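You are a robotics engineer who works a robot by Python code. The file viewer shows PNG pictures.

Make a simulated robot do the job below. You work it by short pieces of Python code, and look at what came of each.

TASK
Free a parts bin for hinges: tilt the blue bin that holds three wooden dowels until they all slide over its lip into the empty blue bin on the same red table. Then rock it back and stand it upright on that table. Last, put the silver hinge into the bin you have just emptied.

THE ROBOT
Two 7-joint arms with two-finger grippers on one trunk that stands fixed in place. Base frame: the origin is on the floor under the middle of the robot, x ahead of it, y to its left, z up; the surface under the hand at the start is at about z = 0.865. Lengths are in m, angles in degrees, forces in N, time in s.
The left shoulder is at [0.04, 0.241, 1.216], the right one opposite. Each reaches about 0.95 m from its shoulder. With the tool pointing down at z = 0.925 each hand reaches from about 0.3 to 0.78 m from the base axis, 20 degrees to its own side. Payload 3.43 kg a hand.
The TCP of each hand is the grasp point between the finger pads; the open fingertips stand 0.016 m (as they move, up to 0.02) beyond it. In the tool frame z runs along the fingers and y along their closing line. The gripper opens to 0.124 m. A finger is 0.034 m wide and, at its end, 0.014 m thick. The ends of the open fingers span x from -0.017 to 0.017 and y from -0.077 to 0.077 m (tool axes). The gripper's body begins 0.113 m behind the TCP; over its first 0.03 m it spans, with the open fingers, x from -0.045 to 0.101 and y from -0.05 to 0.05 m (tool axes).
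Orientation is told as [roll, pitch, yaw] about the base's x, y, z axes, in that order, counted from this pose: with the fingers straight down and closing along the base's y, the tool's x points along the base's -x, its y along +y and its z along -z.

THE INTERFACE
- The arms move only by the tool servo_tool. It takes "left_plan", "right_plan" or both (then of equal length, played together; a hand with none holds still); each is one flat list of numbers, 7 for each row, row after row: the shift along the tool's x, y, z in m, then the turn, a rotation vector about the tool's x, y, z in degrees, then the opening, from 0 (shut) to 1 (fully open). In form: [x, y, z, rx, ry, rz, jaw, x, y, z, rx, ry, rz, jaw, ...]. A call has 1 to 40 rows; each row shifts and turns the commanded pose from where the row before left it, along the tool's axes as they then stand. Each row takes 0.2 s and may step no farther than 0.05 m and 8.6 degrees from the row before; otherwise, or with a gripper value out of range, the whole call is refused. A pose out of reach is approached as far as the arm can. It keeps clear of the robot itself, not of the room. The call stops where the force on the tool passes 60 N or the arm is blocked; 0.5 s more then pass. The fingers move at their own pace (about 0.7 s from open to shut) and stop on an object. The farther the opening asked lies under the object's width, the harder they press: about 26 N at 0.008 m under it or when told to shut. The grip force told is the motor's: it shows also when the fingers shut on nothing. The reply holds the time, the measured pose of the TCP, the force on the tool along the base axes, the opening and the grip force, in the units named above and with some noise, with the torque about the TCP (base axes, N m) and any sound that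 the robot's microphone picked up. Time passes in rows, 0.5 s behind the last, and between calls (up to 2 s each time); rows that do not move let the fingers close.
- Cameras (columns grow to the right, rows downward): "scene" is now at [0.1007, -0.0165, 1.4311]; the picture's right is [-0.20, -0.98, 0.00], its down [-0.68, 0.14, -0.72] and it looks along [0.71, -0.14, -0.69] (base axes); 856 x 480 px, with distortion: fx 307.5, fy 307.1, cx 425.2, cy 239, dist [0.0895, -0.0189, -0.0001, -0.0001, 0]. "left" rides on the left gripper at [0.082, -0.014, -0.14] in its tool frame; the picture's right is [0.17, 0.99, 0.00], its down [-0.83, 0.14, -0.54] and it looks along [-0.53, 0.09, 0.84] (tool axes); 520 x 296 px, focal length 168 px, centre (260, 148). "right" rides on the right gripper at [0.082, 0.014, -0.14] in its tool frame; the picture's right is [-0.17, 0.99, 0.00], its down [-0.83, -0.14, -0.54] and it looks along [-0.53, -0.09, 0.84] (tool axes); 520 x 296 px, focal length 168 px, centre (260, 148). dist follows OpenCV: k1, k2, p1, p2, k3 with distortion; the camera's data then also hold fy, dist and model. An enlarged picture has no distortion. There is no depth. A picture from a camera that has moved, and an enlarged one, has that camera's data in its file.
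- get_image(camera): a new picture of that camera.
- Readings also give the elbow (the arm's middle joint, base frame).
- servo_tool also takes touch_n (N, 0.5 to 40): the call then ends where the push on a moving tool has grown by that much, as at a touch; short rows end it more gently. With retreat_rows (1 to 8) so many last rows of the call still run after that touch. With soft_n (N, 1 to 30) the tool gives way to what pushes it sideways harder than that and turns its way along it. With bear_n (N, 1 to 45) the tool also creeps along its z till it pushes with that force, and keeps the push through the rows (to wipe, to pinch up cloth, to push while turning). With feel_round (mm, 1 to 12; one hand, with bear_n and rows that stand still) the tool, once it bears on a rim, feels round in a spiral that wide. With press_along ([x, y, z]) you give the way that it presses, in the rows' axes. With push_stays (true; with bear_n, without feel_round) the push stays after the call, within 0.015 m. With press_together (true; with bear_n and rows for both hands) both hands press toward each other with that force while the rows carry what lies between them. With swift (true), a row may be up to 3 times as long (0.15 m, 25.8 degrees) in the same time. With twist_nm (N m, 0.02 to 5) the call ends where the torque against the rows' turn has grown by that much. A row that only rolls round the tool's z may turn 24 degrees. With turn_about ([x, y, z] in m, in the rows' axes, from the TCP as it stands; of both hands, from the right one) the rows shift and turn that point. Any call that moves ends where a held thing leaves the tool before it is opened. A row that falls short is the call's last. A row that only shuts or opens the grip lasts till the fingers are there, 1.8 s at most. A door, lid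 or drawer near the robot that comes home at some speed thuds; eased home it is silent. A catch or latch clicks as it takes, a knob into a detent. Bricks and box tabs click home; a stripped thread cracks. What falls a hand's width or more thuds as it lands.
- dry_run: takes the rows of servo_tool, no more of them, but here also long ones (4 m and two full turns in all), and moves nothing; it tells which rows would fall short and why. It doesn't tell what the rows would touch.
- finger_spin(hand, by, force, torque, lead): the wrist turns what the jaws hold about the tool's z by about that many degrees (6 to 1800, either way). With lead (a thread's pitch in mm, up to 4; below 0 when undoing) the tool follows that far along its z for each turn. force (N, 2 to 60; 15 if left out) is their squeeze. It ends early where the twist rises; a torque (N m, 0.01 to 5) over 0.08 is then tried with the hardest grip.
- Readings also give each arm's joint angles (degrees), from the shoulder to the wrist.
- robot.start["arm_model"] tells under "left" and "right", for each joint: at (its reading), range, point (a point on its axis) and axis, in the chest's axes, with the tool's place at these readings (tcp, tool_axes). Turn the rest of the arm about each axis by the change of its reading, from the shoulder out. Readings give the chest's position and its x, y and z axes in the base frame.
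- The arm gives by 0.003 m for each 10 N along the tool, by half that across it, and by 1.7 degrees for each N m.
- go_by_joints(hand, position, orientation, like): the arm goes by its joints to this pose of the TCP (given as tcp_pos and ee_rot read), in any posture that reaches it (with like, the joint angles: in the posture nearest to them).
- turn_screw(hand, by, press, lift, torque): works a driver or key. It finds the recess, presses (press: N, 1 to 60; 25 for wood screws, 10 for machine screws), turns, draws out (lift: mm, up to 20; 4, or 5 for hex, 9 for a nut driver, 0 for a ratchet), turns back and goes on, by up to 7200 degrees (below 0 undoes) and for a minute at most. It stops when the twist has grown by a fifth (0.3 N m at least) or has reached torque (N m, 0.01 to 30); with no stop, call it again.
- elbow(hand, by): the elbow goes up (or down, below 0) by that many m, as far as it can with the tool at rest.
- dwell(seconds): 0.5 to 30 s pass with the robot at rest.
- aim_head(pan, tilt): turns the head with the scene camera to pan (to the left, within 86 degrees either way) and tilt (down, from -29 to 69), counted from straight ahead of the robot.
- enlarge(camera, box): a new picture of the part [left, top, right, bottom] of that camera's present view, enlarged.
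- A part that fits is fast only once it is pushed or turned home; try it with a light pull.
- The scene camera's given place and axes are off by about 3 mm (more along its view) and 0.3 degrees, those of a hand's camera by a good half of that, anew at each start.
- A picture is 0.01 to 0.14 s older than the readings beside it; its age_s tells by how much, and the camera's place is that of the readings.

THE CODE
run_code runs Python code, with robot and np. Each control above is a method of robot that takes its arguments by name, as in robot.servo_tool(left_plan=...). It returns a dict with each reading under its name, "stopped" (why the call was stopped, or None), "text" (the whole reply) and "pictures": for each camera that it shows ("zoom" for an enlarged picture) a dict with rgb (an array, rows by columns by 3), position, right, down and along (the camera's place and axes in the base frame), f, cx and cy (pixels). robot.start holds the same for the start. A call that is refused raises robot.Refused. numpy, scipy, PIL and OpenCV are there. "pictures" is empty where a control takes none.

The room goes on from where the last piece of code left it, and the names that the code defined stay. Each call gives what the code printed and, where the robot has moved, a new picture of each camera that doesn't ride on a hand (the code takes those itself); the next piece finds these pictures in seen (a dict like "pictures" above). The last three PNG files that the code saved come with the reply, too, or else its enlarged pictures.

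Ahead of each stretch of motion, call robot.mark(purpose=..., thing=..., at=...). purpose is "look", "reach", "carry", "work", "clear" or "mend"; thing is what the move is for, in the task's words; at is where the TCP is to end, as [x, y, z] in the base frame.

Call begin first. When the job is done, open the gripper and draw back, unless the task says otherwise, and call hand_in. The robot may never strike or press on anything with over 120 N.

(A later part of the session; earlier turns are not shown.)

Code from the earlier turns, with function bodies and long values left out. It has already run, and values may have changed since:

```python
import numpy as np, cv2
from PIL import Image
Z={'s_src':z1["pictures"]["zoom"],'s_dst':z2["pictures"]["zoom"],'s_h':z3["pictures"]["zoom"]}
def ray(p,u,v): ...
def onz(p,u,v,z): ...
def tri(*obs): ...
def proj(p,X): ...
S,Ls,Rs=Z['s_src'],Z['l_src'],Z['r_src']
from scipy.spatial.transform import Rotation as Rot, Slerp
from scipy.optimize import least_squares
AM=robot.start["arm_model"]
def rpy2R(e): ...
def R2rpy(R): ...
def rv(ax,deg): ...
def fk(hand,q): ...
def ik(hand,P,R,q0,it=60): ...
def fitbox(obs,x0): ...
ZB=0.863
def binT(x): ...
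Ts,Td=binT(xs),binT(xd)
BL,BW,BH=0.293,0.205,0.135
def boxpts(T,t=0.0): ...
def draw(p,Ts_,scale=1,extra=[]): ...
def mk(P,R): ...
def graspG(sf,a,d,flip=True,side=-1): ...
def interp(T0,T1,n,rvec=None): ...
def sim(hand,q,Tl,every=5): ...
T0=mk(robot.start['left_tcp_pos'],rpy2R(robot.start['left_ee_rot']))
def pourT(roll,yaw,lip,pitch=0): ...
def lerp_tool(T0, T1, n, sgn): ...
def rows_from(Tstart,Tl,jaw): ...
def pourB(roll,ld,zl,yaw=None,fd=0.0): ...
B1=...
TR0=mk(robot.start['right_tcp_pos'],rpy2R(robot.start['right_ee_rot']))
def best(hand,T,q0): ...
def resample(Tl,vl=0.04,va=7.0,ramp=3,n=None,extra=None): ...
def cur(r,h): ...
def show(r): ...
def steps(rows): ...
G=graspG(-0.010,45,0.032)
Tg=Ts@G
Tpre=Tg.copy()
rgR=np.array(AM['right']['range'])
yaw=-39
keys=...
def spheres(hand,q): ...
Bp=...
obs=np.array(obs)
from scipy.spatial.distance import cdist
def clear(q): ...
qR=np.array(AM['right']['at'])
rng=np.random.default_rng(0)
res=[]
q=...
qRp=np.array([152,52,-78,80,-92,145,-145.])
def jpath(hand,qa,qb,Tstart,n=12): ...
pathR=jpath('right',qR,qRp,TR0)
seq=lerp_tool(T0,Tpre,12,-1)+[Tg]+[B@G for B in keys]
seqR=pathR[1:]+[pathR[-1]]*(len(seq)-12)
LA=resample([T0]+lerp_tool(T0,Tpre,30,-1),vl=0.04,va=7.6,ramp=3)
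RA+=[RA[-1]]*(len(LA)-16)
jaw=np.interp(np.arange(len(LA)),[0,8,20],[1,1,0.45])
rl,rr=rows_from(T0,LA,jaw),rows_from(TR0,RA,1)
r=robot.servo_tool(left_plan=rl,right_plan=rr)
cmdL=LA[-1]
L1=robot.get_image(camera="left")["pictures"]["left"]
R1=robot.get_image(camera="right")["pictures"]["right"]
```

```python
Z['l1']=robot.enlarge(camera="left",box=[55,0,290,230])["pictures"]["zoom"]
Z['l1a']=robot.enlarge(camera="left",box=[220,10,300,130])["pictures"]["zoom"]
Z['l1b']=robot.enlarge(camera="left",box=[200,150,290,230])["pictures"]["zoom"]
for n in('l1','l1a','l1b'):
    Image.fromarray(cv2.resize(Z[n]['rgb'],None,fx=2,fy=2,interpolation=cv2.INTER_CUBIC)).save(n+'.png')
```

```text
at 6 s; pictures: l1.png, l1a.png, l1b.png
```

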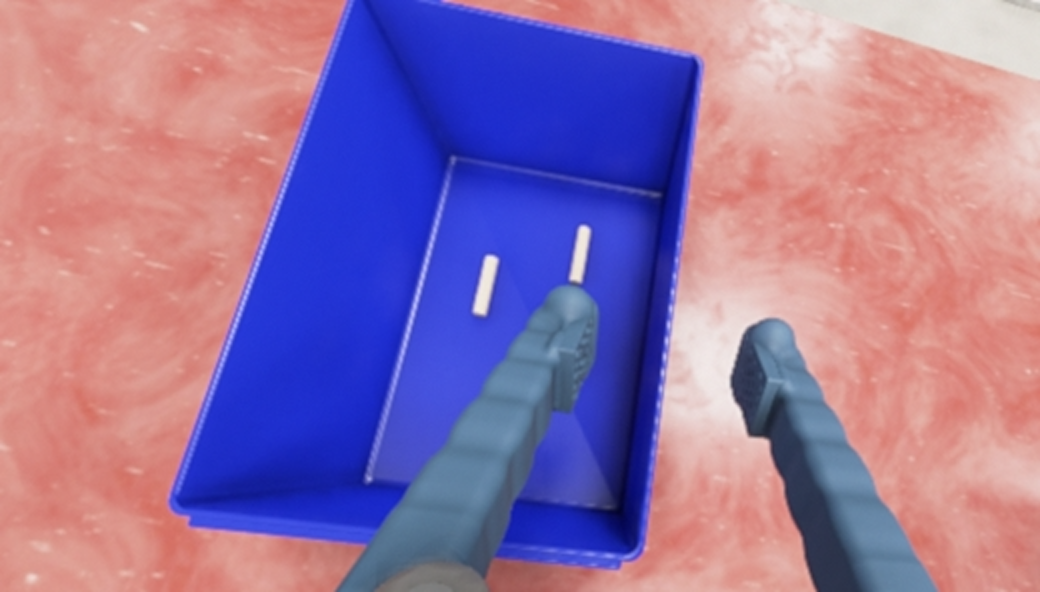

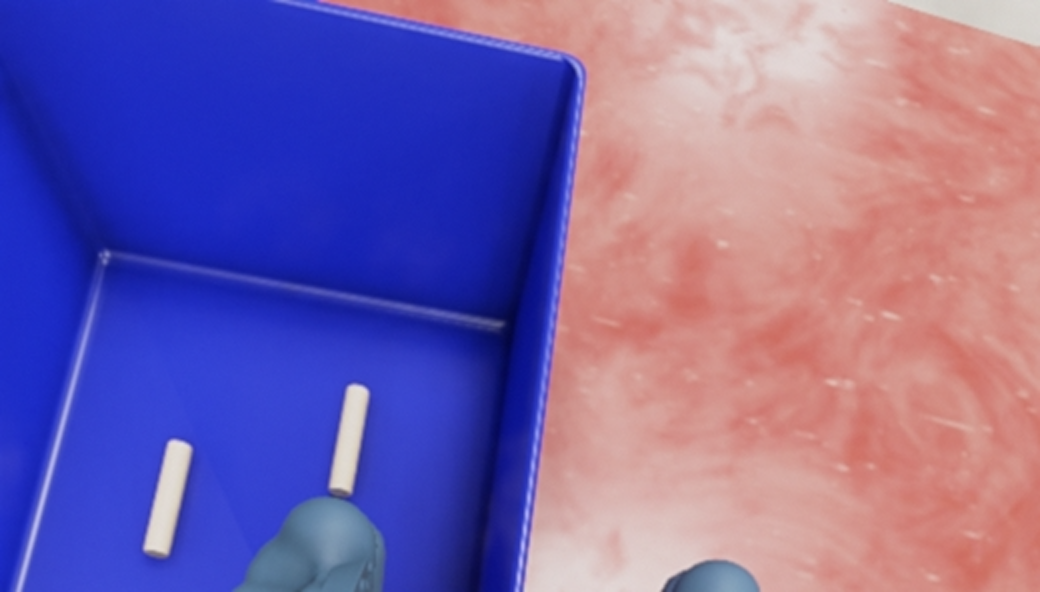

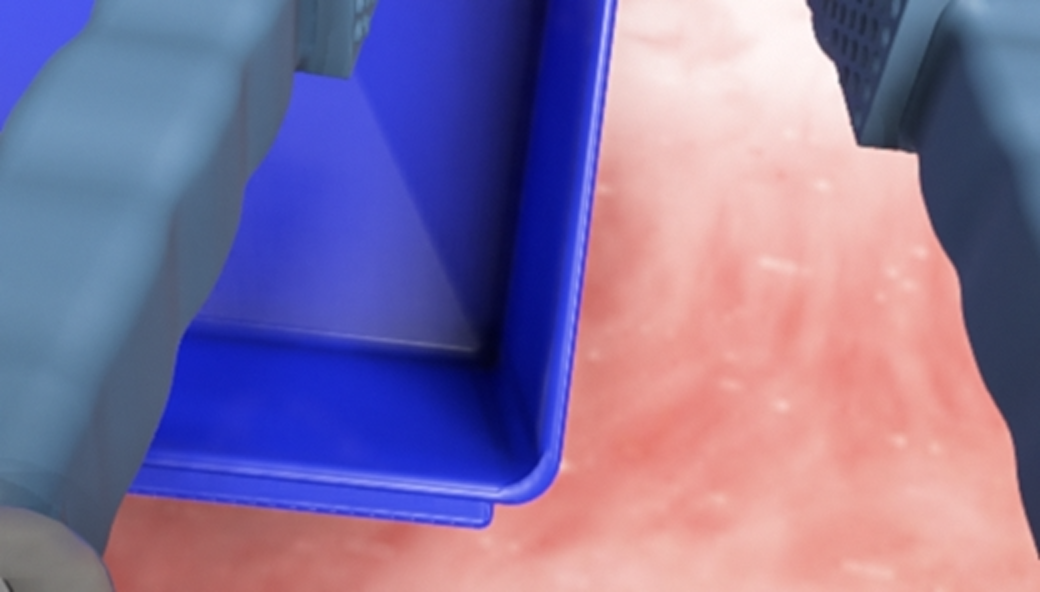

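```python
def h2(u,v): return (u-0.5)/2,(v-0.5)/2
iTs=np.linalg.inv(Ts)
def inb(X,iT=None): return ((iTs if iT is None else iT)@np.r_[X,1])[:3]
print('FL',tri((S,214,260),(Ls,377,152),(Z['l1'],*h2(171,508))))
print('FR',tri((S,519,284),(Ls,211,88),(Rs,231,84),(Z['l1b'],*h2(545,494))))
print('BR',tri((S,624,74),(Ls,131,232),(Rs,154,251),(Z['l1a'],*h2(579,60))))
for z in(0.998,1.002):
    print(z)
    for n,u,v in(('l1a',578,90),('l1a',520,580),('l1b',610,5),('l1b',555,440)):
        print(' right wall',inb(onz(Z[n],*h2(u,v),z)))
    for n,u,v in(('l1',345,20),('l1',178,490),('l1',680,53),('l1',460,5),('l1',200,510),('l1',610,556)):
        print(' other',inb(onz(Z[n],*h2(u,v),z)))
for u,v in((454,158),(660,195),(369,481),(616,508)): print('floor',inb(onz(Z['l1'],*h2(u,v),0.868)))
for u,v in((491,257),(480,315),(584,227),(576,282)): print('dowel',inb(onz(Z['l1'],*h2(u,v),0.872)))
```

```text
FL (array([0.7931, 0.2318, 0.9964]), array([0.0025, 0.0018, 0.0019]))
FR (array([0.7252, 0.0361, 0.9954]), array([0.0015, 0.0053, 0.0046, 0.0012]))
BR (array([ 1.0147, -0.0595,  0.9908]), array([0.0015, 0.0028, 0.0025, 0.0014]))
0.998
 right wall [ 0.1414 -0.0994  0.    ]
 right wall [-0.0272 -0.1008  0.    ]
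 right wall [-0.0602 -0.101   0.    ]
 right wall [-0.1355 -0.101   0.    ]
 other [0.1274 0.1068 0.    ]
 other [-0.1362  0.1063  0.    ]
 other [ 0.1533 -0.0856  0.    ]
 other [0.1546 0.0485 0.    ]
 other [-0.1435  0.0949  0.    ]
 other [-0.1445 -0.0863  0.    ]
1.002
 right wall [ 0.137  -0.0992  0.004 ]
 right wall [-0.0286 -0.1005  0.004 ]
 right wall [-0.061  -0.1007  0.004 ]
 right wall [-0.1349 -0.1007  0.004 ]
 other [0.1232 0.1033 0.004 ]
 other [-0.1357  0.1028  0.004 ]
 other [ 0.1486 -0.0856  0.004 ]
 other [0.1499 0.0461 0.004 ]
 other [-0.1428  0.0916  0.004 ]
 other [-0.1438 -0.0863  0.004 ]
floor [ 0.1442  0.0964 -0.13  ]
floor [ 0.1444 -0.0863 -0.13  ]
floor [-0.1336  0.0959 -0.13  ]
floor [-0.1325 -0.0866 -0.13  ]
dowel [ 0.0557  0.0455 -0.126 ]
dowel [ 0.0043  0.0437 -0.126 ]
dowel [ 0.0973 -0.025  -0.126 ]
dowel [ 0.0457 -0.0267 -0.126 ]
at 6 s; pictures: none, as the robot has not moved
```

```python
Ts=Ts@mk([0.005,0.003,0],np.eye(3));iTs=np.linalg.inv(Ts);BL,BW=0.300,0.209
G=graspG(-0.012,45,0.033);G[1,3]=-0.1025;G[:3,:3]=rv([1,0,0],2.0)@G[:3,:3]
Tg=Ts@G
LB=resample([cmdL]+interp(cmdL,Tg,10),vl=0.025,va=5,ramp=2)
rl=rows_from(cmdL,LB,np.linspace(0.45,0.33,len(LB)));print(steps(rl))
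d=robot.dry_run(left_plan=rl)['text'];print(d)
if 'every row' in d:
    r=robot.servo_tool(left_plan=rl);show(r);cmdL=LB[-1]
    print('target',Tg[:3,3],R2rpy(Tg[:3,:3]),'err in bin frame',inb(r['left_tcp_pos'])-G[:3,3])
    L2=robot.get_image(camera="left")["pictures"]["left"]
    Image.fromarray(draw(L2,[Ts],2,[Tg[:3,3]])).save('L2.png')
    Image.fromarray(robot.enlarge(camera="scene",box=[250,100,420,250])["pictures"]["zoom"]['rgb']).save('S2.png')
```

```text
(7, np.float64(0.0224), np.float64(0.4))
every row is in reach
clock: 8.0
left_tcp_pos: [0.8543, -0.0062, 0.9629]
left_ee_rot: [-2.6, 45.1, 159.3]
left_force: [-0.6, -0.3, 0.0]
left_ft_torque: [0.0, 0.0, -0.01]
left_opening: 0.0405
left_grasp_force: 0.1
left_joint angles: [77.4, 0.0, -71.6, 37.0, -144.1, 56.2, 6.7]
left_elbow: [0.4016, 0.2131, 1.1469]
right_tcp_pos: [0.2881, -0.2432, 1.5438]
right_ee_rot: [38.0, 3.9, -25.2]
right_force: [0.5, -0.2, -0.3]
right_ft_torque: [0.01, 0.03, -0.01]
right_opening: 0.1238
right_grasp_force: 0.1
right_joint angles: [150.5, 52.0, -75.8, 80.4, -93.4, 145.9, -144.7]
right_elbow: [0.1568, -0.5108, 1.4359]
left joints allow a turn about the tool's z of: [190.0, -170.0]
chest position: [0.001, -0.0004, 1.2154]
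chest axes: [[1.0, 0.0, 0.0], [0.0, 1.0, 0.0], [0.0, 0.0, 1.0]]
head pan, tilt: [-11.5, 43.7]
target [ 0.8568 -0.0062  0.965 ] [ -2.8273  44.9651 159.2649] err in bin frame [-0.0024 -0.0009 -0.0021]
at 8 s; pictures: scene, L2.png, S2.png
```

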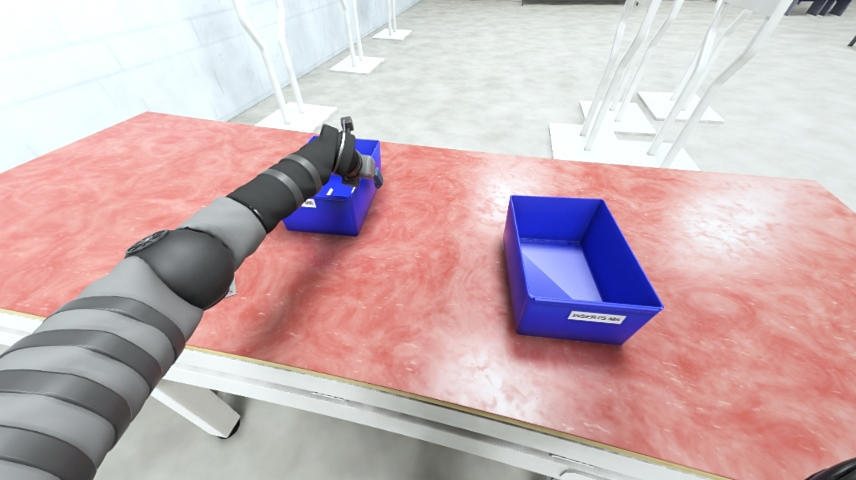

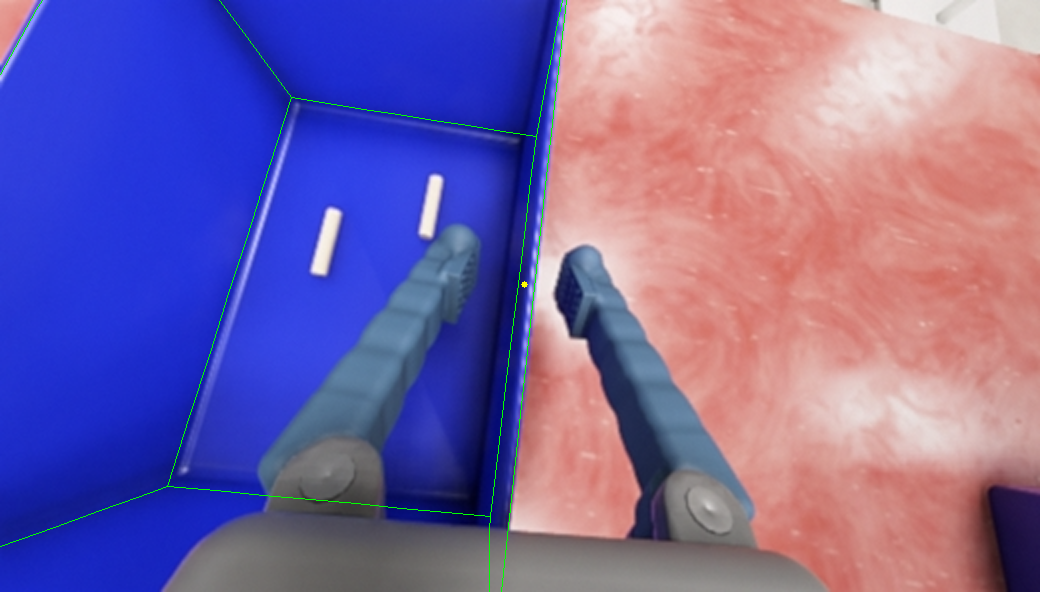

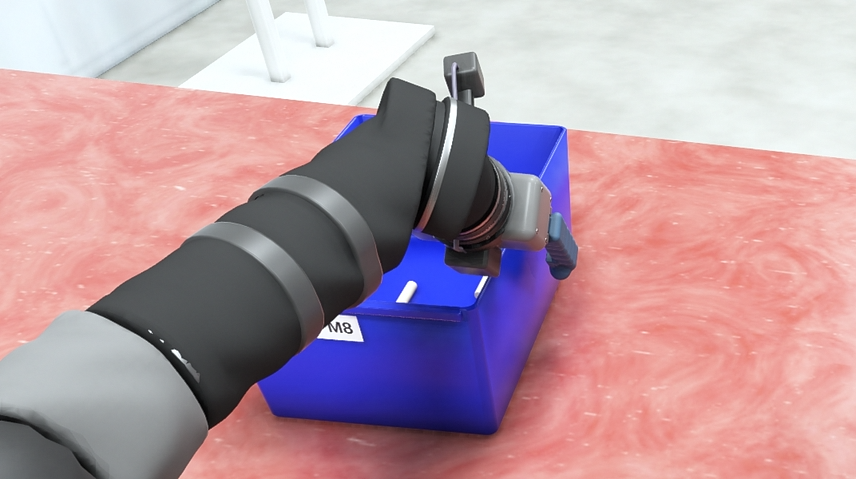

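```python
def brief(r,h='left'):
    print('stopped',r['stopped'],'| t',r.get('clock'),'pos',r[h+'_tcp_pos'],'rot',r[h+'_ee_rot'],'F',r[h+'_force'],'T',r[h+'_ft_torque'],'open',r[h+'_opening'],'grip',r[h+'_grasp_force'],'q',r[h+'_joint angles'],'elb',r[h+'_elbow'])
    for ln in r['text'].split('\n'):
        if not ln.startswith(('left_','right_','clock','chest','head','left joints','right joints')): print('  >>',ln)
r=robot.servo_tool(left_plan=[0,0,0,0,0,0,0.0]);brief(r)
L3=robot.get_image(camera="left")["pictures"]["left"]
Image.fromarray(draw(L3,[Ts],2)).save('L3.png')
if r['left_grasp_force']>15 and np.linalg.norm(r['left_force'])<8:
    T1=cmdL.copy();T1[:3,3]+=[-0.012,0,0.04]
    robot.mark(purpose="carry",thing="blue bin that holds three wooden dowels",at=[float(v) for v in (pourB(70,0.01,1.07,-39)@G)[:3,3]])
    LC=resample([cmdL]+interp(cmdL,T1,5),vl=0.012,ramp=2)
    r=robot.servo_tool(left_plan=rows_from(cmdL,LC,0));brief(r);cmdL=LC[-1]
    L4=robot.get_image(camera="left")["pictures"]["left"]
    Bnow=cur(r,'left')@np.linalg.inv(G)
    Image.fromarray(draw(L4,[Bnow],2)).save('L4.png')
    S4=robot.enlarge(camera="scene",box=[250,100,420,250])["pictures"]["zoom"]
    Image.fromarray(draw(S4,[Bnow])).save('S4.png')
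```

```text
stopped None | t 8.8 pos [0.8542, -0.0067, 0.9624] rot [-2.9, 45.1, 159.1] F [-0.2, -1.4, 0.8] T [0.01, -0.01, -0.07] open 0.0038 grip 23.7 q [77.3, -0.1, -71.7, 36.9, -144.0, 56.1, 6.6] elb [0.3993, 0.2123, 1.1461]
stopped None | t 10.6 pos [0.844, -0.0057, 1.0049] rot [-2.3, 44.5, 159.7] F [0.5, 0.1, -4.4] T [-0.21, 0.25, 0.05] open 0.0048 grip 24.0 q [80.4, 3.5, -73.1, 45.2, -145.0, 63.0, 9.0] elb [0.4046, 0.2349, 1.1657]
at 11 s; pictures: scene, L3.png, L4.png, S4.png
```

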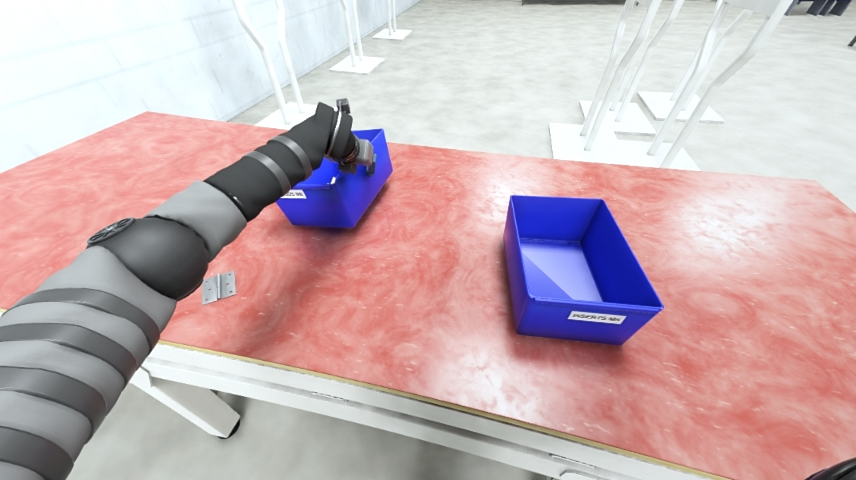

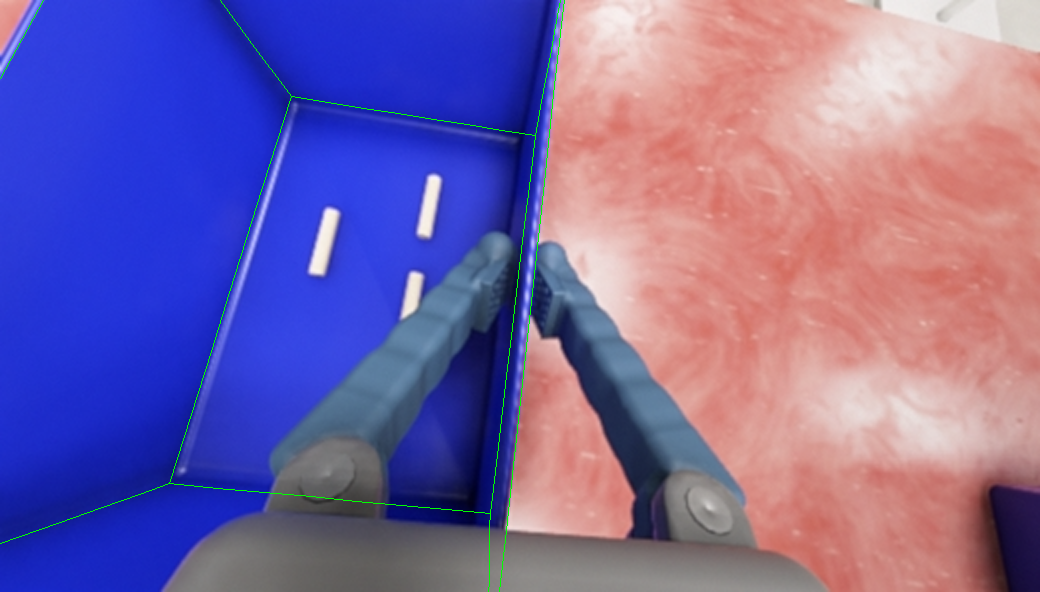

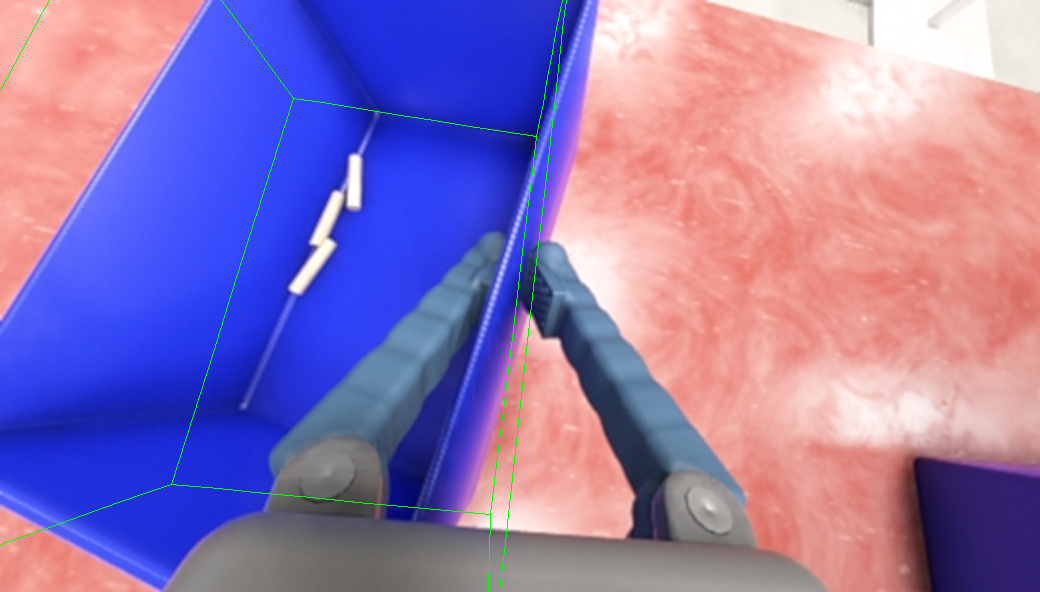

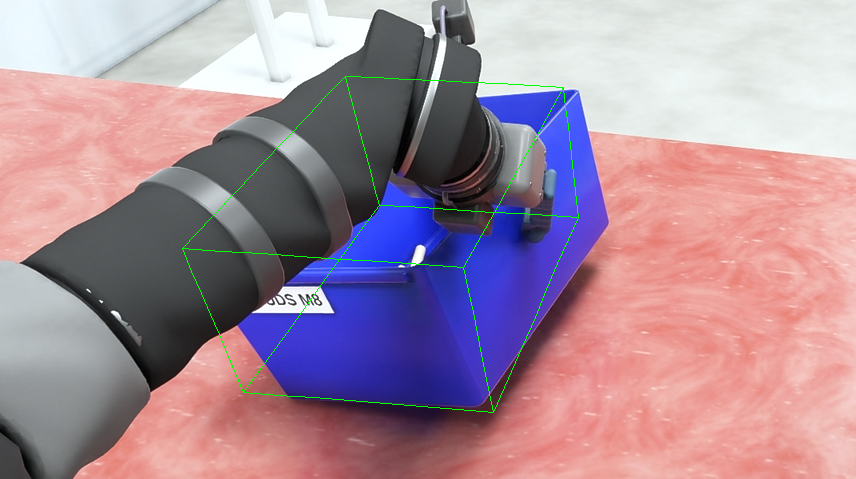

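```python
FLOORZ=-0.129
KP=dict(fBL=[0.139,0.091,FLOORZ],fFL=[-0.139,0.091,FLOORZ],fBR=[0.139,-0.091,FLOORZ],fFR=[-0.139,-0.091,FLOORZ],
 rBR=[0.148,-0.102,0],rFR=[-0.148,-0.102,0],rFL=[-0.148,0.102,0],rBL=[0.148,0.102,0],
 bBR=[0.142,-0.096,-BH],bFR=[-0.142,-0.096,-BH],bFL=[-0.142,0.096,-BH],bBL=[0.142,0.096,-BH])
LN=dict(L=([-.15,.103,0],[.15,.103,0]),R=([-.15,-.103,0],[.15,-.103,0]),F=([-.1485,-.1,0],[-.1485,.1,0]),B=([.1485,-.1,0],[.1485,.1,0]))
def fitpose(Binit,pts,lines,verbose=True):
    def T_(x): return Binit@mk(x[:3],Rot.from_rotvec(x[3:]).as_matrix())
    def res(x):
        T=T_(x);o_=[]
        for n,p,u,v in pts:
            o,d=ray(p,u,v);w=(T@np.r_[KP[n],1])[:3]-o;o_+=list(w-d*(w@d))
        for n,p,u,v in lines:
            o,d=ray(p,u,v);a,b=[(T@np.r_[k,1])[:3] for k in LN[n]];nn=np.cross(d,b-a);o_.append((a-o)@nn/np.linalg.norm(nn))
        return o_
    s=least_squares(res,np.zeros(6));T=T_(s.x)
    if verbose: print('max res %.4f'%np.abs(s.fun).max(),'center',T[:3,3],'rpy',Rot.from_matrix(T[:3,:3]).as_euler('xyz',degrees=True).round(1))
    return T
B4=fitpose(Bnow,[('fBL',L4,*h2(377,112)),('fFL',L4,*h2(245,408)),('rBR',S4,578,91),('bBR',S4,608,222),('bFR',S4,480,406),('bFL',S4,290,398),('rFR',S4,422,266)],
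  [('L',L4,*h2(209,0)),('L',L4,*h2(0,325)),('F',L4,*h2(0,492)),('F',L4,*h2(165,587)),('R',L4,*h2(586,0)),('R',L4,*h2(420,518))])
print('bottom corners z',[(n,(B4@np.r_[KP[n],1])[2].round(4)) for n in('bBR','bFR','bFL','bBL')])
G4=np.linalg.inv(B4)@cur(r,'left');print(G4);print('rot in tool axes',np.degrees(Rot.from_matrix(G4[:3,:3].T@G[:3,:3]).as_rotvec()))
print('com rel tcp',(B4@[0,0,-0.085,1])[:3]-r['left_tcp_pos'])
Image.fromarray(draw(L4,[B4],2)).save('L4.png');Image.fromarray(draw(S4,[B4])).save('S4.png')
zz=robot.enlarge(camera="left",box=[215,95,315,195])["pictures"]["zoom"]
Image.fromarray(cv2.resize(zz['rgb'],None,fx=2,fy=2,interpolation=cv2.INTER_CUBIC)).save('zz.png')
```

```text
max res 0.0035 center [0.9056 0.0865 1.0167] rpy [-10.9  -0.7 -28.2]
bottom corners z [('bBR', np.float64(0.9041)), ('bFR', np.float64(0.9005)), ('bFL', np.float64(0.8641)), ('bBL', np.float64(0.8677))]
[[ 0.7153  0.1651  0.679  -0.0108]
 [-0.0347 -0.9621  0.2705 -0.1062]
 [ 0.6979 -0.2171 -0.6825 -0.0324]
 [ 0.      0.      0.      1.    ]]
rot in tool axes [-14.2692   0.596   -0.6717]
com rel tcp [ 0.0549  0.0775 -0.0717]
at 11 s; pictures: L4.png, S4.png, zz.png
```

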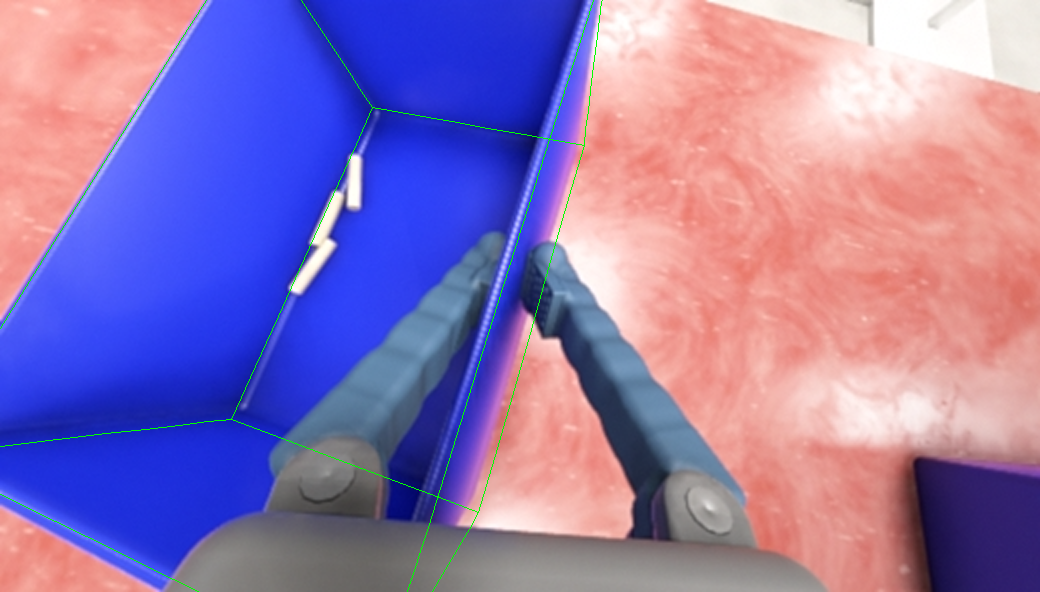

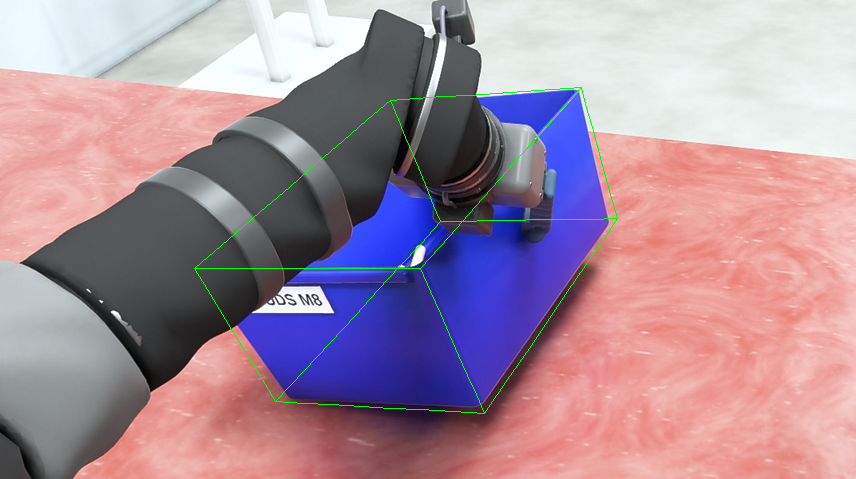

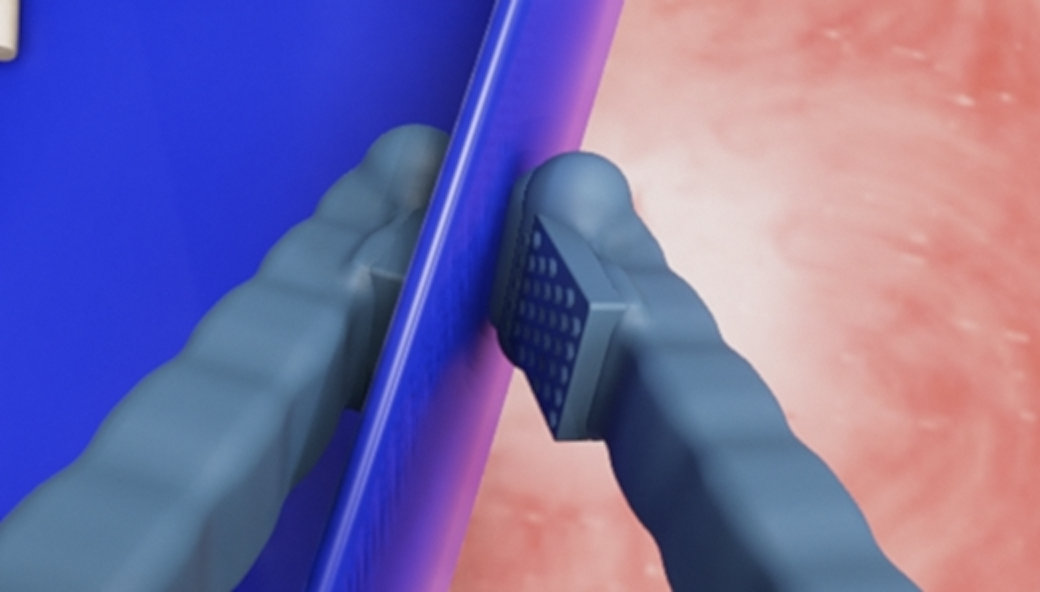

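```python
TIP=mk([0,0,0.015],np.eye(3))
def Gphi(dphi,G4_=None):  # dphi: 0 = as now, 28 = wall flat on the other pad
    return (G4 if G4_ is None else G4_)@TIP@mk([0,0,0],rv([1,0,0],-dphi))@np.linalg.inv(TIP)
print(Gphi(14.3).round(3))
def phi_of(r_): return np.interp(r_,[45,88],[0,27])
edge=[]
for i,j in [(0,1),(1,2),(2,3),(3,0),(4,5),(5,6),(6,7),(7,4),(0,4),(1,5),(2,6),(3,7)]:
    P=boxpts(np.eye(4));edge+=[P[i]+(P[j]-P[i])*s for s in np.linspace(0,1,16)]
edge=np.c_[np.array(edge),np.ones(len(edge))]
iTd=np.linalg.inv(Td)
def clr(B):
    W=(B@edge.T).T;X=(iTd@W.T).T[:,:3]
    d=np.c_[np.abs(X[:,0])-0.157,np.abs(X[:,1])-0.105,X[:,2]]
    dd=np.linalg.norm(np.maximum(d,0),axis=1)+np.minimum(d.max(1),0)
    return dd.min(),W[:,2].min()-ZB
from scipy.interpolate import PchipInterpolator
def binpath(K,n=60):
    K=np.array(K,float);f=PchipInterpolator(K[:,0],K[:,1:],axis=0)
    return [f(t) for t in np.linspace(K[0,0],K[-1,0],n)]
def Bof(k):  # roll,yaw,pitch,fd,ld,z
    lip=(Td@[k[3],k[4],0,1])[:3];lip[2]=k[5];return pourT(k[0],k[1],lip,k[2])
def kof(B):
    e=Rot.from_matrix(B[:3,:3]).as_euler('xyz',degrees=True);lip=B@[0.024,BW/2,0,1];x=iTd@lip
    return [-e[0],e[2],e[1],x[0],x[1],lip[2]]
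B4c=cmdL@np.linalg.inv(G4);k0=kof(B4c);print(np.round(k0,3))
for yaw in(-33,-37):
    K=[[0]+k0,[1,13,-28,0,0.21,0.635,1.075],[2.5,20,-29,0,0.12,0.45,1.135],[4.5,45,yaw+2,0,0.02,0.16,1.14],[5.7,70,yaw,0,-0.012,0.015,1.085],[6.4,84,yaw,0,-0.015,-0.03,1.05],[7,95,yaw,0,-0.015,-0.035,1.035],[8,115,yaw,0,-0.015,-0.035,1.03],[8.5,125,yaw,0,-0.015,-0.035,1.03]]
    ks=binpath(K,35);Tl=[Bof(k)@Gphi(phi_of(k[0])) for k in ks]
    print(yaw,robot.dry_run(left_plan=rows_from(cmdL,Tl[1:],0))['text'])
    q=np.array(r['left_joint angles'])
    for k,T in zip(ks,Tl):
        q,e=ik('left',T[:3,3],T[:3,:3],q)
        print(np.round(k[[0,3,4,5]],2),q.round(),'%.3f'%e,'clr',[np.round(clr(T@np.linalg.inv(Gphi(p))),3).tolist() for p in(-8,phi_of(k[0]),30)])
```

```text
2  1.12] [  94.   10.  -76.   89. -151.   96.   32.] 0.000 clr [[0.16, 0.112], [0.176, 0.132], [0.204, 0.186]]
[18.44  0.13  0.48  1.13] [  95.    6.  -75.   89. -151.   98.   35.] 0.000 clr [[0.132, 0.12], [0.145, 0.14], [0.174, 0.197]]
[20.    0.12  0.45  1.14] [  96.    3.  -75.   89. -151.  100.   37.] 0.000 clr [[0.112, 0.125], [0.119, 0.145], [0.148, 0.204]]
[21.91  0.11  0.42  1.14] [  97.    0.  -74.   89. -151.  101.   40.] 0.000 clr [[0.102, 0.128], [0.104, 0.148], [0.127, 0.211]]
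[24.28  0.09  0.38  1.14] [  97.   -3.  -72.   88. -151.  102.   43.] 0.000 clr [[0.091, 0.131], [0.097, 0.151], [0.115, 0.211]]
[27.05  0.08  0.34  1.14] [  98.   -7.  -71.   87. -151.  103.   45.] 0.000 clr [[0.077, 0.135], [0.087, 0.155], [0.107, 0.211]]
[30.17  0.06  0.3   1.14] [  98.  -11.  -69.   85. -151.  103.   48.] 0.000 clr [[0.06, 0.14], [0.075, 0.159], [0.103, 0.21]]
[33.58  0.05  0.27  1.14] [  99.  -14.  -67.   83. -152.  103.   50.] 0.000 clr [[0.038, 0.145], [0.058, 0.164], [0.105, 0.209]]
[37.23  0.04  0.23  1.14] [  99.  -18.  -65.   81. -152.  102.   53.] 0.000 clr [[0.029, 0.151], [0.038, 0.169], [0.104, 0.208]]
[41.05  0.03  0.19  1.14] [  99.  -21.  -63.   79. -152.  101.   55.] 0.000 clr [[0.028, 0.158], [0.04, 0.175], [0.097, 0.207]]
[45.    0.02  0.16  1.14] [ 100.  -23.  -62.   77. -150.   98.   59.] 0.002 clr [[0.03, 0.165], [0.047, 0.182], [0.086, 0.206]]
[49.46  0.01  0.13  1.14] [  98.  -23.  -61.   78. -148.   91.   65.] 0.003 clr [[0.03, 0.165], [0.05, 0.185], [0.062, 0.197]]
[54.64  0.    0.09  1.13] [  94.  -23.  -61.   80. -148.   84.   70.] 0.001 clr [[0.028, 0.161], [0.049, 0.184], [0.049, 0.184]]
[60.19 -0.    0.06  1.11] [  88.  -23.  -60.   83. -150.   76.   75.] 0.000 clr [[0.026, 0.157], [0.046, 0.181], [0.035, 0.17]]
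[65.76 -0.01  0.03  1.1 ] [  81.  -23.  -60.   86. -153.   69.   79.] 0.000 clr [[0.025, 0.155], [0.042, 0.177], [0.025, 0.16]]
[71.02 -0.01  0.01  1.08] [  74.  -23.  -59.   88. -155.   61.   82.] 0.000 clr [[0.024, 0.158], [0.041, 0.176], [0.021, 0.156]]
[76.1  -0.01 -0.01  1.07] [  67.  -23.  -59.   88. -157.   53.   84.] 0.000 clr [[0.014, 0.149], [0.039, 0.174], [0.026, 0.154]]
[81.09 -0.01 -0.03  1.06] [  60.  -23.  -59.   89. -157.   44.   86.] 0.000 clr [[0.005, 0.14], [0.041, 0.172], [0.034, 0.155]]
[85.88 -0.02 -0.03  1.05] [  54.  -22.  -58.   89. -155.   36.   86.] 0.000 clr [[0.001, 0.136], [0.046, 0.174], [0.037, 0.163]]
[90.4  -0.02 -0.03  1.04] [  50.  -21.  -58.   89. -153.   29.   86.] 0.000 clr [[0.005, 0.137], [0.041, 0.176], [0.036, 0.169]]
[95.   -0.02 -0.04  1.03] [  47.  -20.  -57.   90. -150.   25.   86.] 0.000 clr [[0.01, 0.14], [0.037, 0.172], [0.033, 0.168]]
[99.87 -0.02 -0.04  1.03] [  45.  -18.  -56.   91. -146.   20.   87.] 0.000 clr [[0.016, 0.147], [0.035, 0.17], [0.03, 0.165]]
[104.88  -0.02  -0.04   1.03] [  43.  -17.  -56.   91. -142.   15.   88.] 0.000 clr [[0.024, 0.155], [0.033, 0.168], [0.028, 0.163]]
[109.96  -0.02  -0.04   1.03] [  42.  -15.  -56.   91. -138.    9.   90.] 0.000 clr [[0.031, 0.164], [0.032, 0.167], [0.026, 0.161]]
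[115.    -0.02  -0.04   1.03] [  41.  -13.  -57.   91. -133.    3.   92.] 0.000 clr [[0.04, 0.173], [0.032, 0.167], [0.025, 0.16]]
[120.    -0.02  -0.04   1.03] [  41.  -12.  -58.   90. -129.   -4.   95.] 0.000 clr [[0.049, 0.182], [0.032, 0.167], [0.025, 0.16]]
[125.    -0.02  -0.04   1.03] [  40.  -10.  -59.   89. -126.  -10.   99.] 0.000 clr [[0.057, 0.191], [0.032, 0.167], [0.024, 0.159]]
-37 every row is in reach
[10.49  0.31  0.68  1.  ] [  80.    4.  -73.   46. -145.   63.    9.] 0.000 clr [[0.351, -0.02], [0.36, -0.0], [0.336, 0.034]]
[10.97  0.28  0.67  1.02] [  82.    9.  -75.   58. -148.   69.   14.] 0.000 clr [[0.337, 0.003], [0.349, 0.023], [0.334, 0.06]]
[11.55  0.25  0.66  1.04] [  83.   13.  -76.   67. -149.   75.   17.] 0.000 clr [[0.32, 0.025], [0.334, 0.045], [0.329, 0.084]]
[12.24  0.23  0.65  1.06] [  85.   15.  -76.   74. -150.   80.   20.] 0.000 clr [[0.3, 0.044], [0.316, 0.065], [0.32, 0.106]]
[13.    0.21  0.64  1.08] [  87.   16.  -76.   80. -150.   84.   22.] 0.000 clr [[0.279, 0.06], [0.296, 0.08], [0.309, 0.125]]
[13.84  0.19  0.62  1.09] [  88.   16.  -76.   84. -150.   87.   25.] 0.000 clr [[0.255, 0.074], [0.273, 0.094], [0.291, 0.142]]
[14.79  0.18  0.59  1.1 ] [  90.   15.  -76.   86. -151.   90.   27.] 0.000 clr [[0.225, 0.088], [0.243, 0.108], [0.266, 0.157]]
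[15.85  0.16  0.56  1.11] [  92.   13.  -76.   88. -151.   93.   30.] 0.000 clr [[0.192, 0.101], [0.21, 0.121], [0.236, 0.172]]
[17.06  0.15  0.52  1.12] [  94.   10.  -76.   89. -151.   96.   32.] 0.000 clr [[0.16, 0.112], [0.176, 0.132], [0.204, 0.186]]
[18.44  0.13  0.48  1.13] [  95.    6.  -75.   89. -151.   98.   35.] 0.000 clr [[0.132, 0.12], [0.145, 0.14], [0.174, 0.197]]
[20.    0.12  0.45  1.14] [  96.    3.  -75.   89. -151.  100.   37.] 0.000 clr [[0.112, 0.125], [0.119, 0.145], [0.148, 0.204]]
[21.91  0.11  0.42  1.14] [  97.    0.  -74.   89. -151.  101.   40.] 0.000 clr [[0.102, 0.128], [0.103, 0.148], [0.128, 0.211]]
[24.28  0.09  0.38  1.14] [  97.   -3.  -72.   89. -151.  102.   42.] 0.000 clr [[0.09, 0.131], [0.096, 0.151], [0.116, 0.211]]
[27.05  0.08  0.34  1.14] [  98.   -6.  -71.   88. -151.  102.   45.] 0.000 clr [[0.076, 0.135], [0.086, 0.155], [0.106, 0.211]]
[30.17  0.06  0.3   1.14] [  98.   -9.  -69.   87. -151.  103.   47.] 0.000 clr [[0.056, 0.14], [0.073, 0.159], [0.102, 0.21]]
[33.58  0.05  0.27  1.14] [  98.  -13.  -67.   86. -150.  102.   49.] 0.000 clr [[0.033, 0.145], [0.055, 0.164], [0.105, 0.209]]
[37.23  0.04  0.23  1.14] [  98.  -16.  -64.   84. -150.  101.   51.] 0.000 clr [[0.029, 0.151], [0.036, 0.169], [0.103, 0.208]]
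[41.05  0.03  0.19  1.14] [  98.  -19.  -62.   82. -150.  100.   53.] 0.000 clr [[0.029, 0.158], [0.04, 0.175], [0.096, 0.207]]
[45.    0.02  0.16  1.14] [  97.  -22.  -60.   80. -150.   99.   55.] 0.000 clr [[0.03, 0.165], [0.047, 0.182], [0.085, 0.206]]
[49.46  0.01  0.13  1.14] [  94.  -23.  -57.   81. -150.   94.   58.] 0.000 clr [[0.031, 0.165], [0.05, 0.185], [0.062, 0.197]]
[54.64  0.    0.09  1.13] [  90.  -23.  -57.   82. -149.   86.   63.] 0.001 clr [[0.029, 0.161], [0.049, 0.184], [0.049, 0.184]]
[60.19 -0.    0.06  1.11] [  84.  -23.  -57.   85. -149.   78.   68.] 0.001 clr [[0.026, 0.157], [0.046, 0.181], [0.035, 0.17]]
[65.76 -0.01  0.03  1.1 ] [  78.  -23.  -57.   87. -150.   70.   71.] 0.000 clr [[0.026, 0.155], [0.042, 0.177], [0.025, 0.16]]
[71.02 -0.01  0.01  1.08] [  71.  -23.  -56.   88. -150.   62.   73.] 0.000 clr [[0.025, 0.158], [0.041, 0.176], [0.021, 0.156]]
[76.1  -0.01 -0.01  1.07] [  65.  -23.  -57.   88. -149.   53.   75.] 0.000 clr [[0.014, 0.149], [0.039, 0.174], [0.028, 0.154]]
[81.09 -0.01 -0.03  1.06] [  59.  -23.  -56.   88. -148.   44.   75.] 0.000 clr [[0.005, 0.14], [0.039, 0.172], [0.035, 0.155]]
[85.88 -0.02 -0.03  1.05] [  53.  -22.  -56.   88. -143.   36.   73.] 0.000 clr [[0.001, 0.136], [0.043, 0.174], [0.038, 0.163]]
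[90.4  -0.02 -0.03  1.04] [  50.  -21.  -55.   88. -138.   30.   71.] 0.000 clr [[0.002, 0.137], [0.041, 0.176], [0.037, 0.169]]
[95.   -0.02 -0.04  1.03] [  48.  -20.  -55.   88. -133.   26.   70.] 0.000 clr [[0.006, 0.14], [0.037, 0.172], [0.033, 0.168]]
[99.87 -0.02 -0.04  1.03] [  46.  -18.  -55.   89. -126.   21.   69.] 0.000 clr [[0.013, 0.147], [0.035, 0.17], [0.03, 0.165]]
[104.88  -0.02  -0.04   1.03] [  45.  -16.  -56.   89. -117.   15.   67.] 0.000 clr [[0.021, 0.155], [0.033, 0.168], [0.028, 0.163]]
[109.96  -0.02  -0.04   1.03] [  48.  -12.  -59.   89. -102.    5.   64.] 0.000 clr [[0.029, 0.164], [0.032, 0.167], [0.026, 0.161]]
[115.    -0.02  -0.04   1.03] [  54.   -7.  -68.   88. -100.  -11.   82.] 0.000 clr [[0.038, 0.173], [0.032, 0.167], [0.025, 0.16]]
[120.    -0.02  -0.04   1.03] [  55.   -5.  -71.   87. -101.  -19.   92.] 0.000 clr [[0.047, 0.182], [0.032, 0.167], [0.025, 0.16]]
[125.    -0.02  -0.04   1.03] [  54.   -5.  -72.   86. -102.  -25.   99.] 0.000 clr [[0.056, 0.191], [0.032, 0.167], [0.024, 0.159]]
at 11 s; pictures: scene
```

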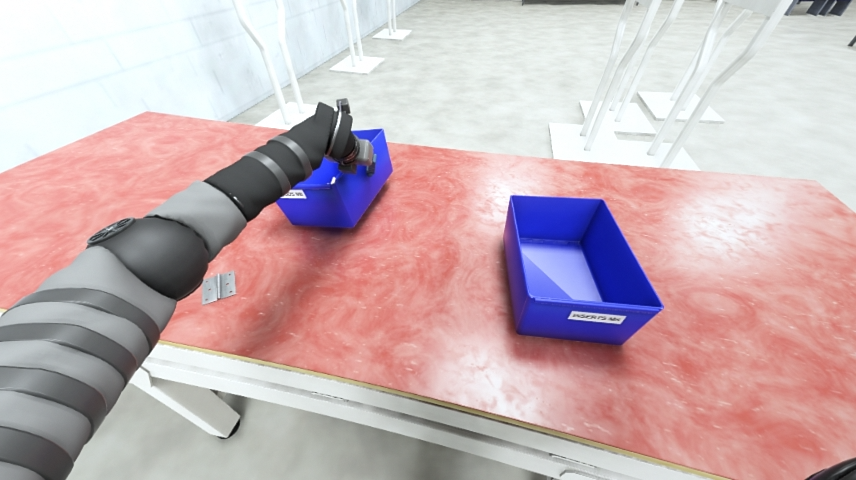

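```python
Kf=PchipInterpolator(np.array(K)[:,0],np.array(K)[:,1:],axis=0)
def seg(t0,t1,n=30): return [Bof(k)@Gphi(phi_of(k[0])) for k in Kf(np.linspace(t0,t1,n))]
P1=seg(0,2.6);P1[0]=cmdL
LD=resample(P1,vl=0.028,va=5,ramp=3);rl=rows_from(cmdL,LD,0);print(steps(rl))
r=robot.servo_tool(left_plan=rl);brief(r);cmdL=LD[-1];print('cmd',cmdL[:3,3],R2rpy(cmdL[:3,:3]))
L5=robot.get_image(camera="left")["pictures"]["left"];S5=robot.get_image(camera="scene")["pictures"]["scene"]
Bnow=cur(r,'left')@np.linalg.inv(G4)
Image.fromarray(draw(L5,[Bnow],2)).save('L5.png');Image.fromarray(draw(S5,[Bnow,Td])).save('S5.png')
```

```text
(17, np.float64(0.0268), np.float64(1.02))
stopped None | t 14.4 pos [0.5864, -0.1716, 1.179] rot [10.6, 41.7, 167.5] F [-0.6, -0.3, -3.4] T [-0.19, 0.19, -0.01] open 0.0048 grip 24.1 q [100.5, 3.3, -79.2, 89.5, -144.7, 94.6, 43.0] elb [0.3971, 0.2346, 1.2862]
cmd [ 0.588  -0.1725  1.1797] [ 10.5814  41.6911 167.5493]
at 14 s; pictures: scene, L5.png, S5.png
```

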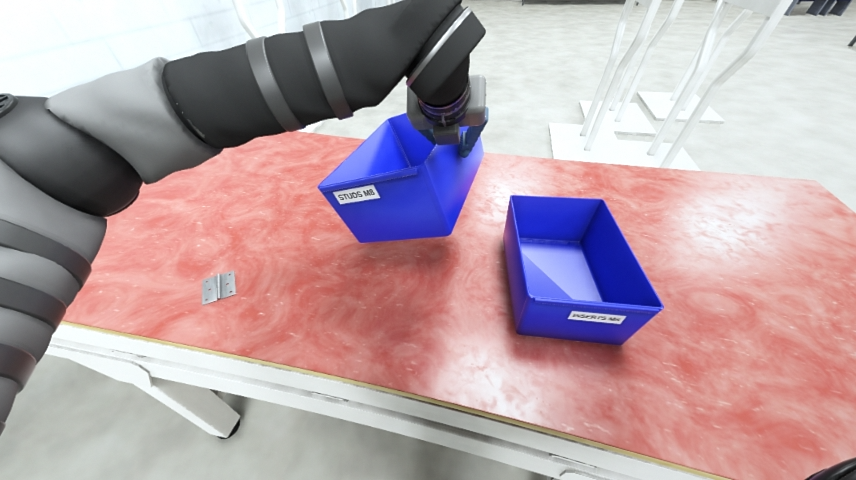

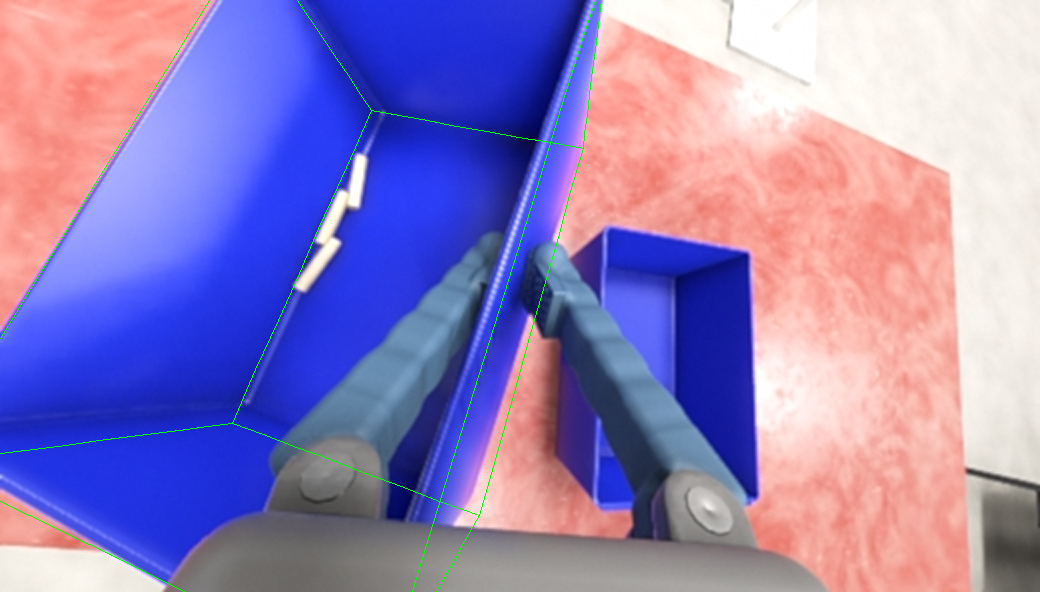

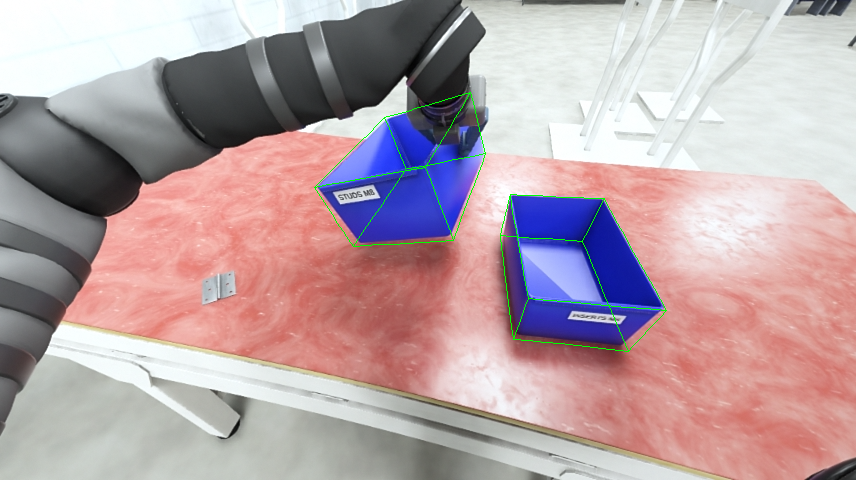

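```python
P2=seg(2.6,5.6);P2[0]=cmdL
LE=resample(P2,vl=0.028,va=4.5,ramp=3);rl=rows_from(cmdL,LE,0);print(steps(rl))
d=robot.dry_run(left_plan=rl)['text'];print(d)
if 'every row' in d:
    robot.mark(purpose="carry",thing="blue bin that holds three wooden dowels",at=[float(v) for v in LE[-1][:3,3]])
    r=robot.servo_tool(left_plan=rl);brief(r);cmdL=LE[-1];print('cmd',cmdL[:3,3],R2rpy(cmdL[:3,:3]),Kf(5.6))
    L6=robot.get_image(camera="left")["pictures"]["left"];S6=robot.get_image(camera="scene")["pictures"]["scene"];R6=robot.get_image(camera="right")["pictures"]["right"]
    Bnow=cur(r,'left')@np.linalg.inv(Gphi(phi_of(Kf(5.6)[0])))
    Image.fromarray(draw(L6,[Bnow],2)).save('L6.png');Image.fromarray(draw(S6,[Bnow,Td])).save('S6.png');Image.fromarray(draw(R6,[Bnow,Td],2)).save('R6.png')
```

```text
(21, np.float64(0.0271), np.float64(4.35))
every row is in reach
stopped None | t 19.1 pos [0.3857, -0.4287, 1.2694] rot [72.2, 17.1, -175.6] F [0.2, -0.6, -3.5] T [0.03, 0.03, 0.01] open 0.004 grip 23.5 q [89.2, -16.1, -69.2, 87.0, -137.4, 51.2, 89.7] elb [0.3818, 0.1134, 1.2215]
cmd [ 0.3867 -0.4302  1.2699] [  72.3326   17.1288 -175.4396] [ 67.9182 -36.9766   0.      -0.011    0.0237   1.0901]
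at 19 s; pictures: scene, L6.png, S6.png, R6.png
```

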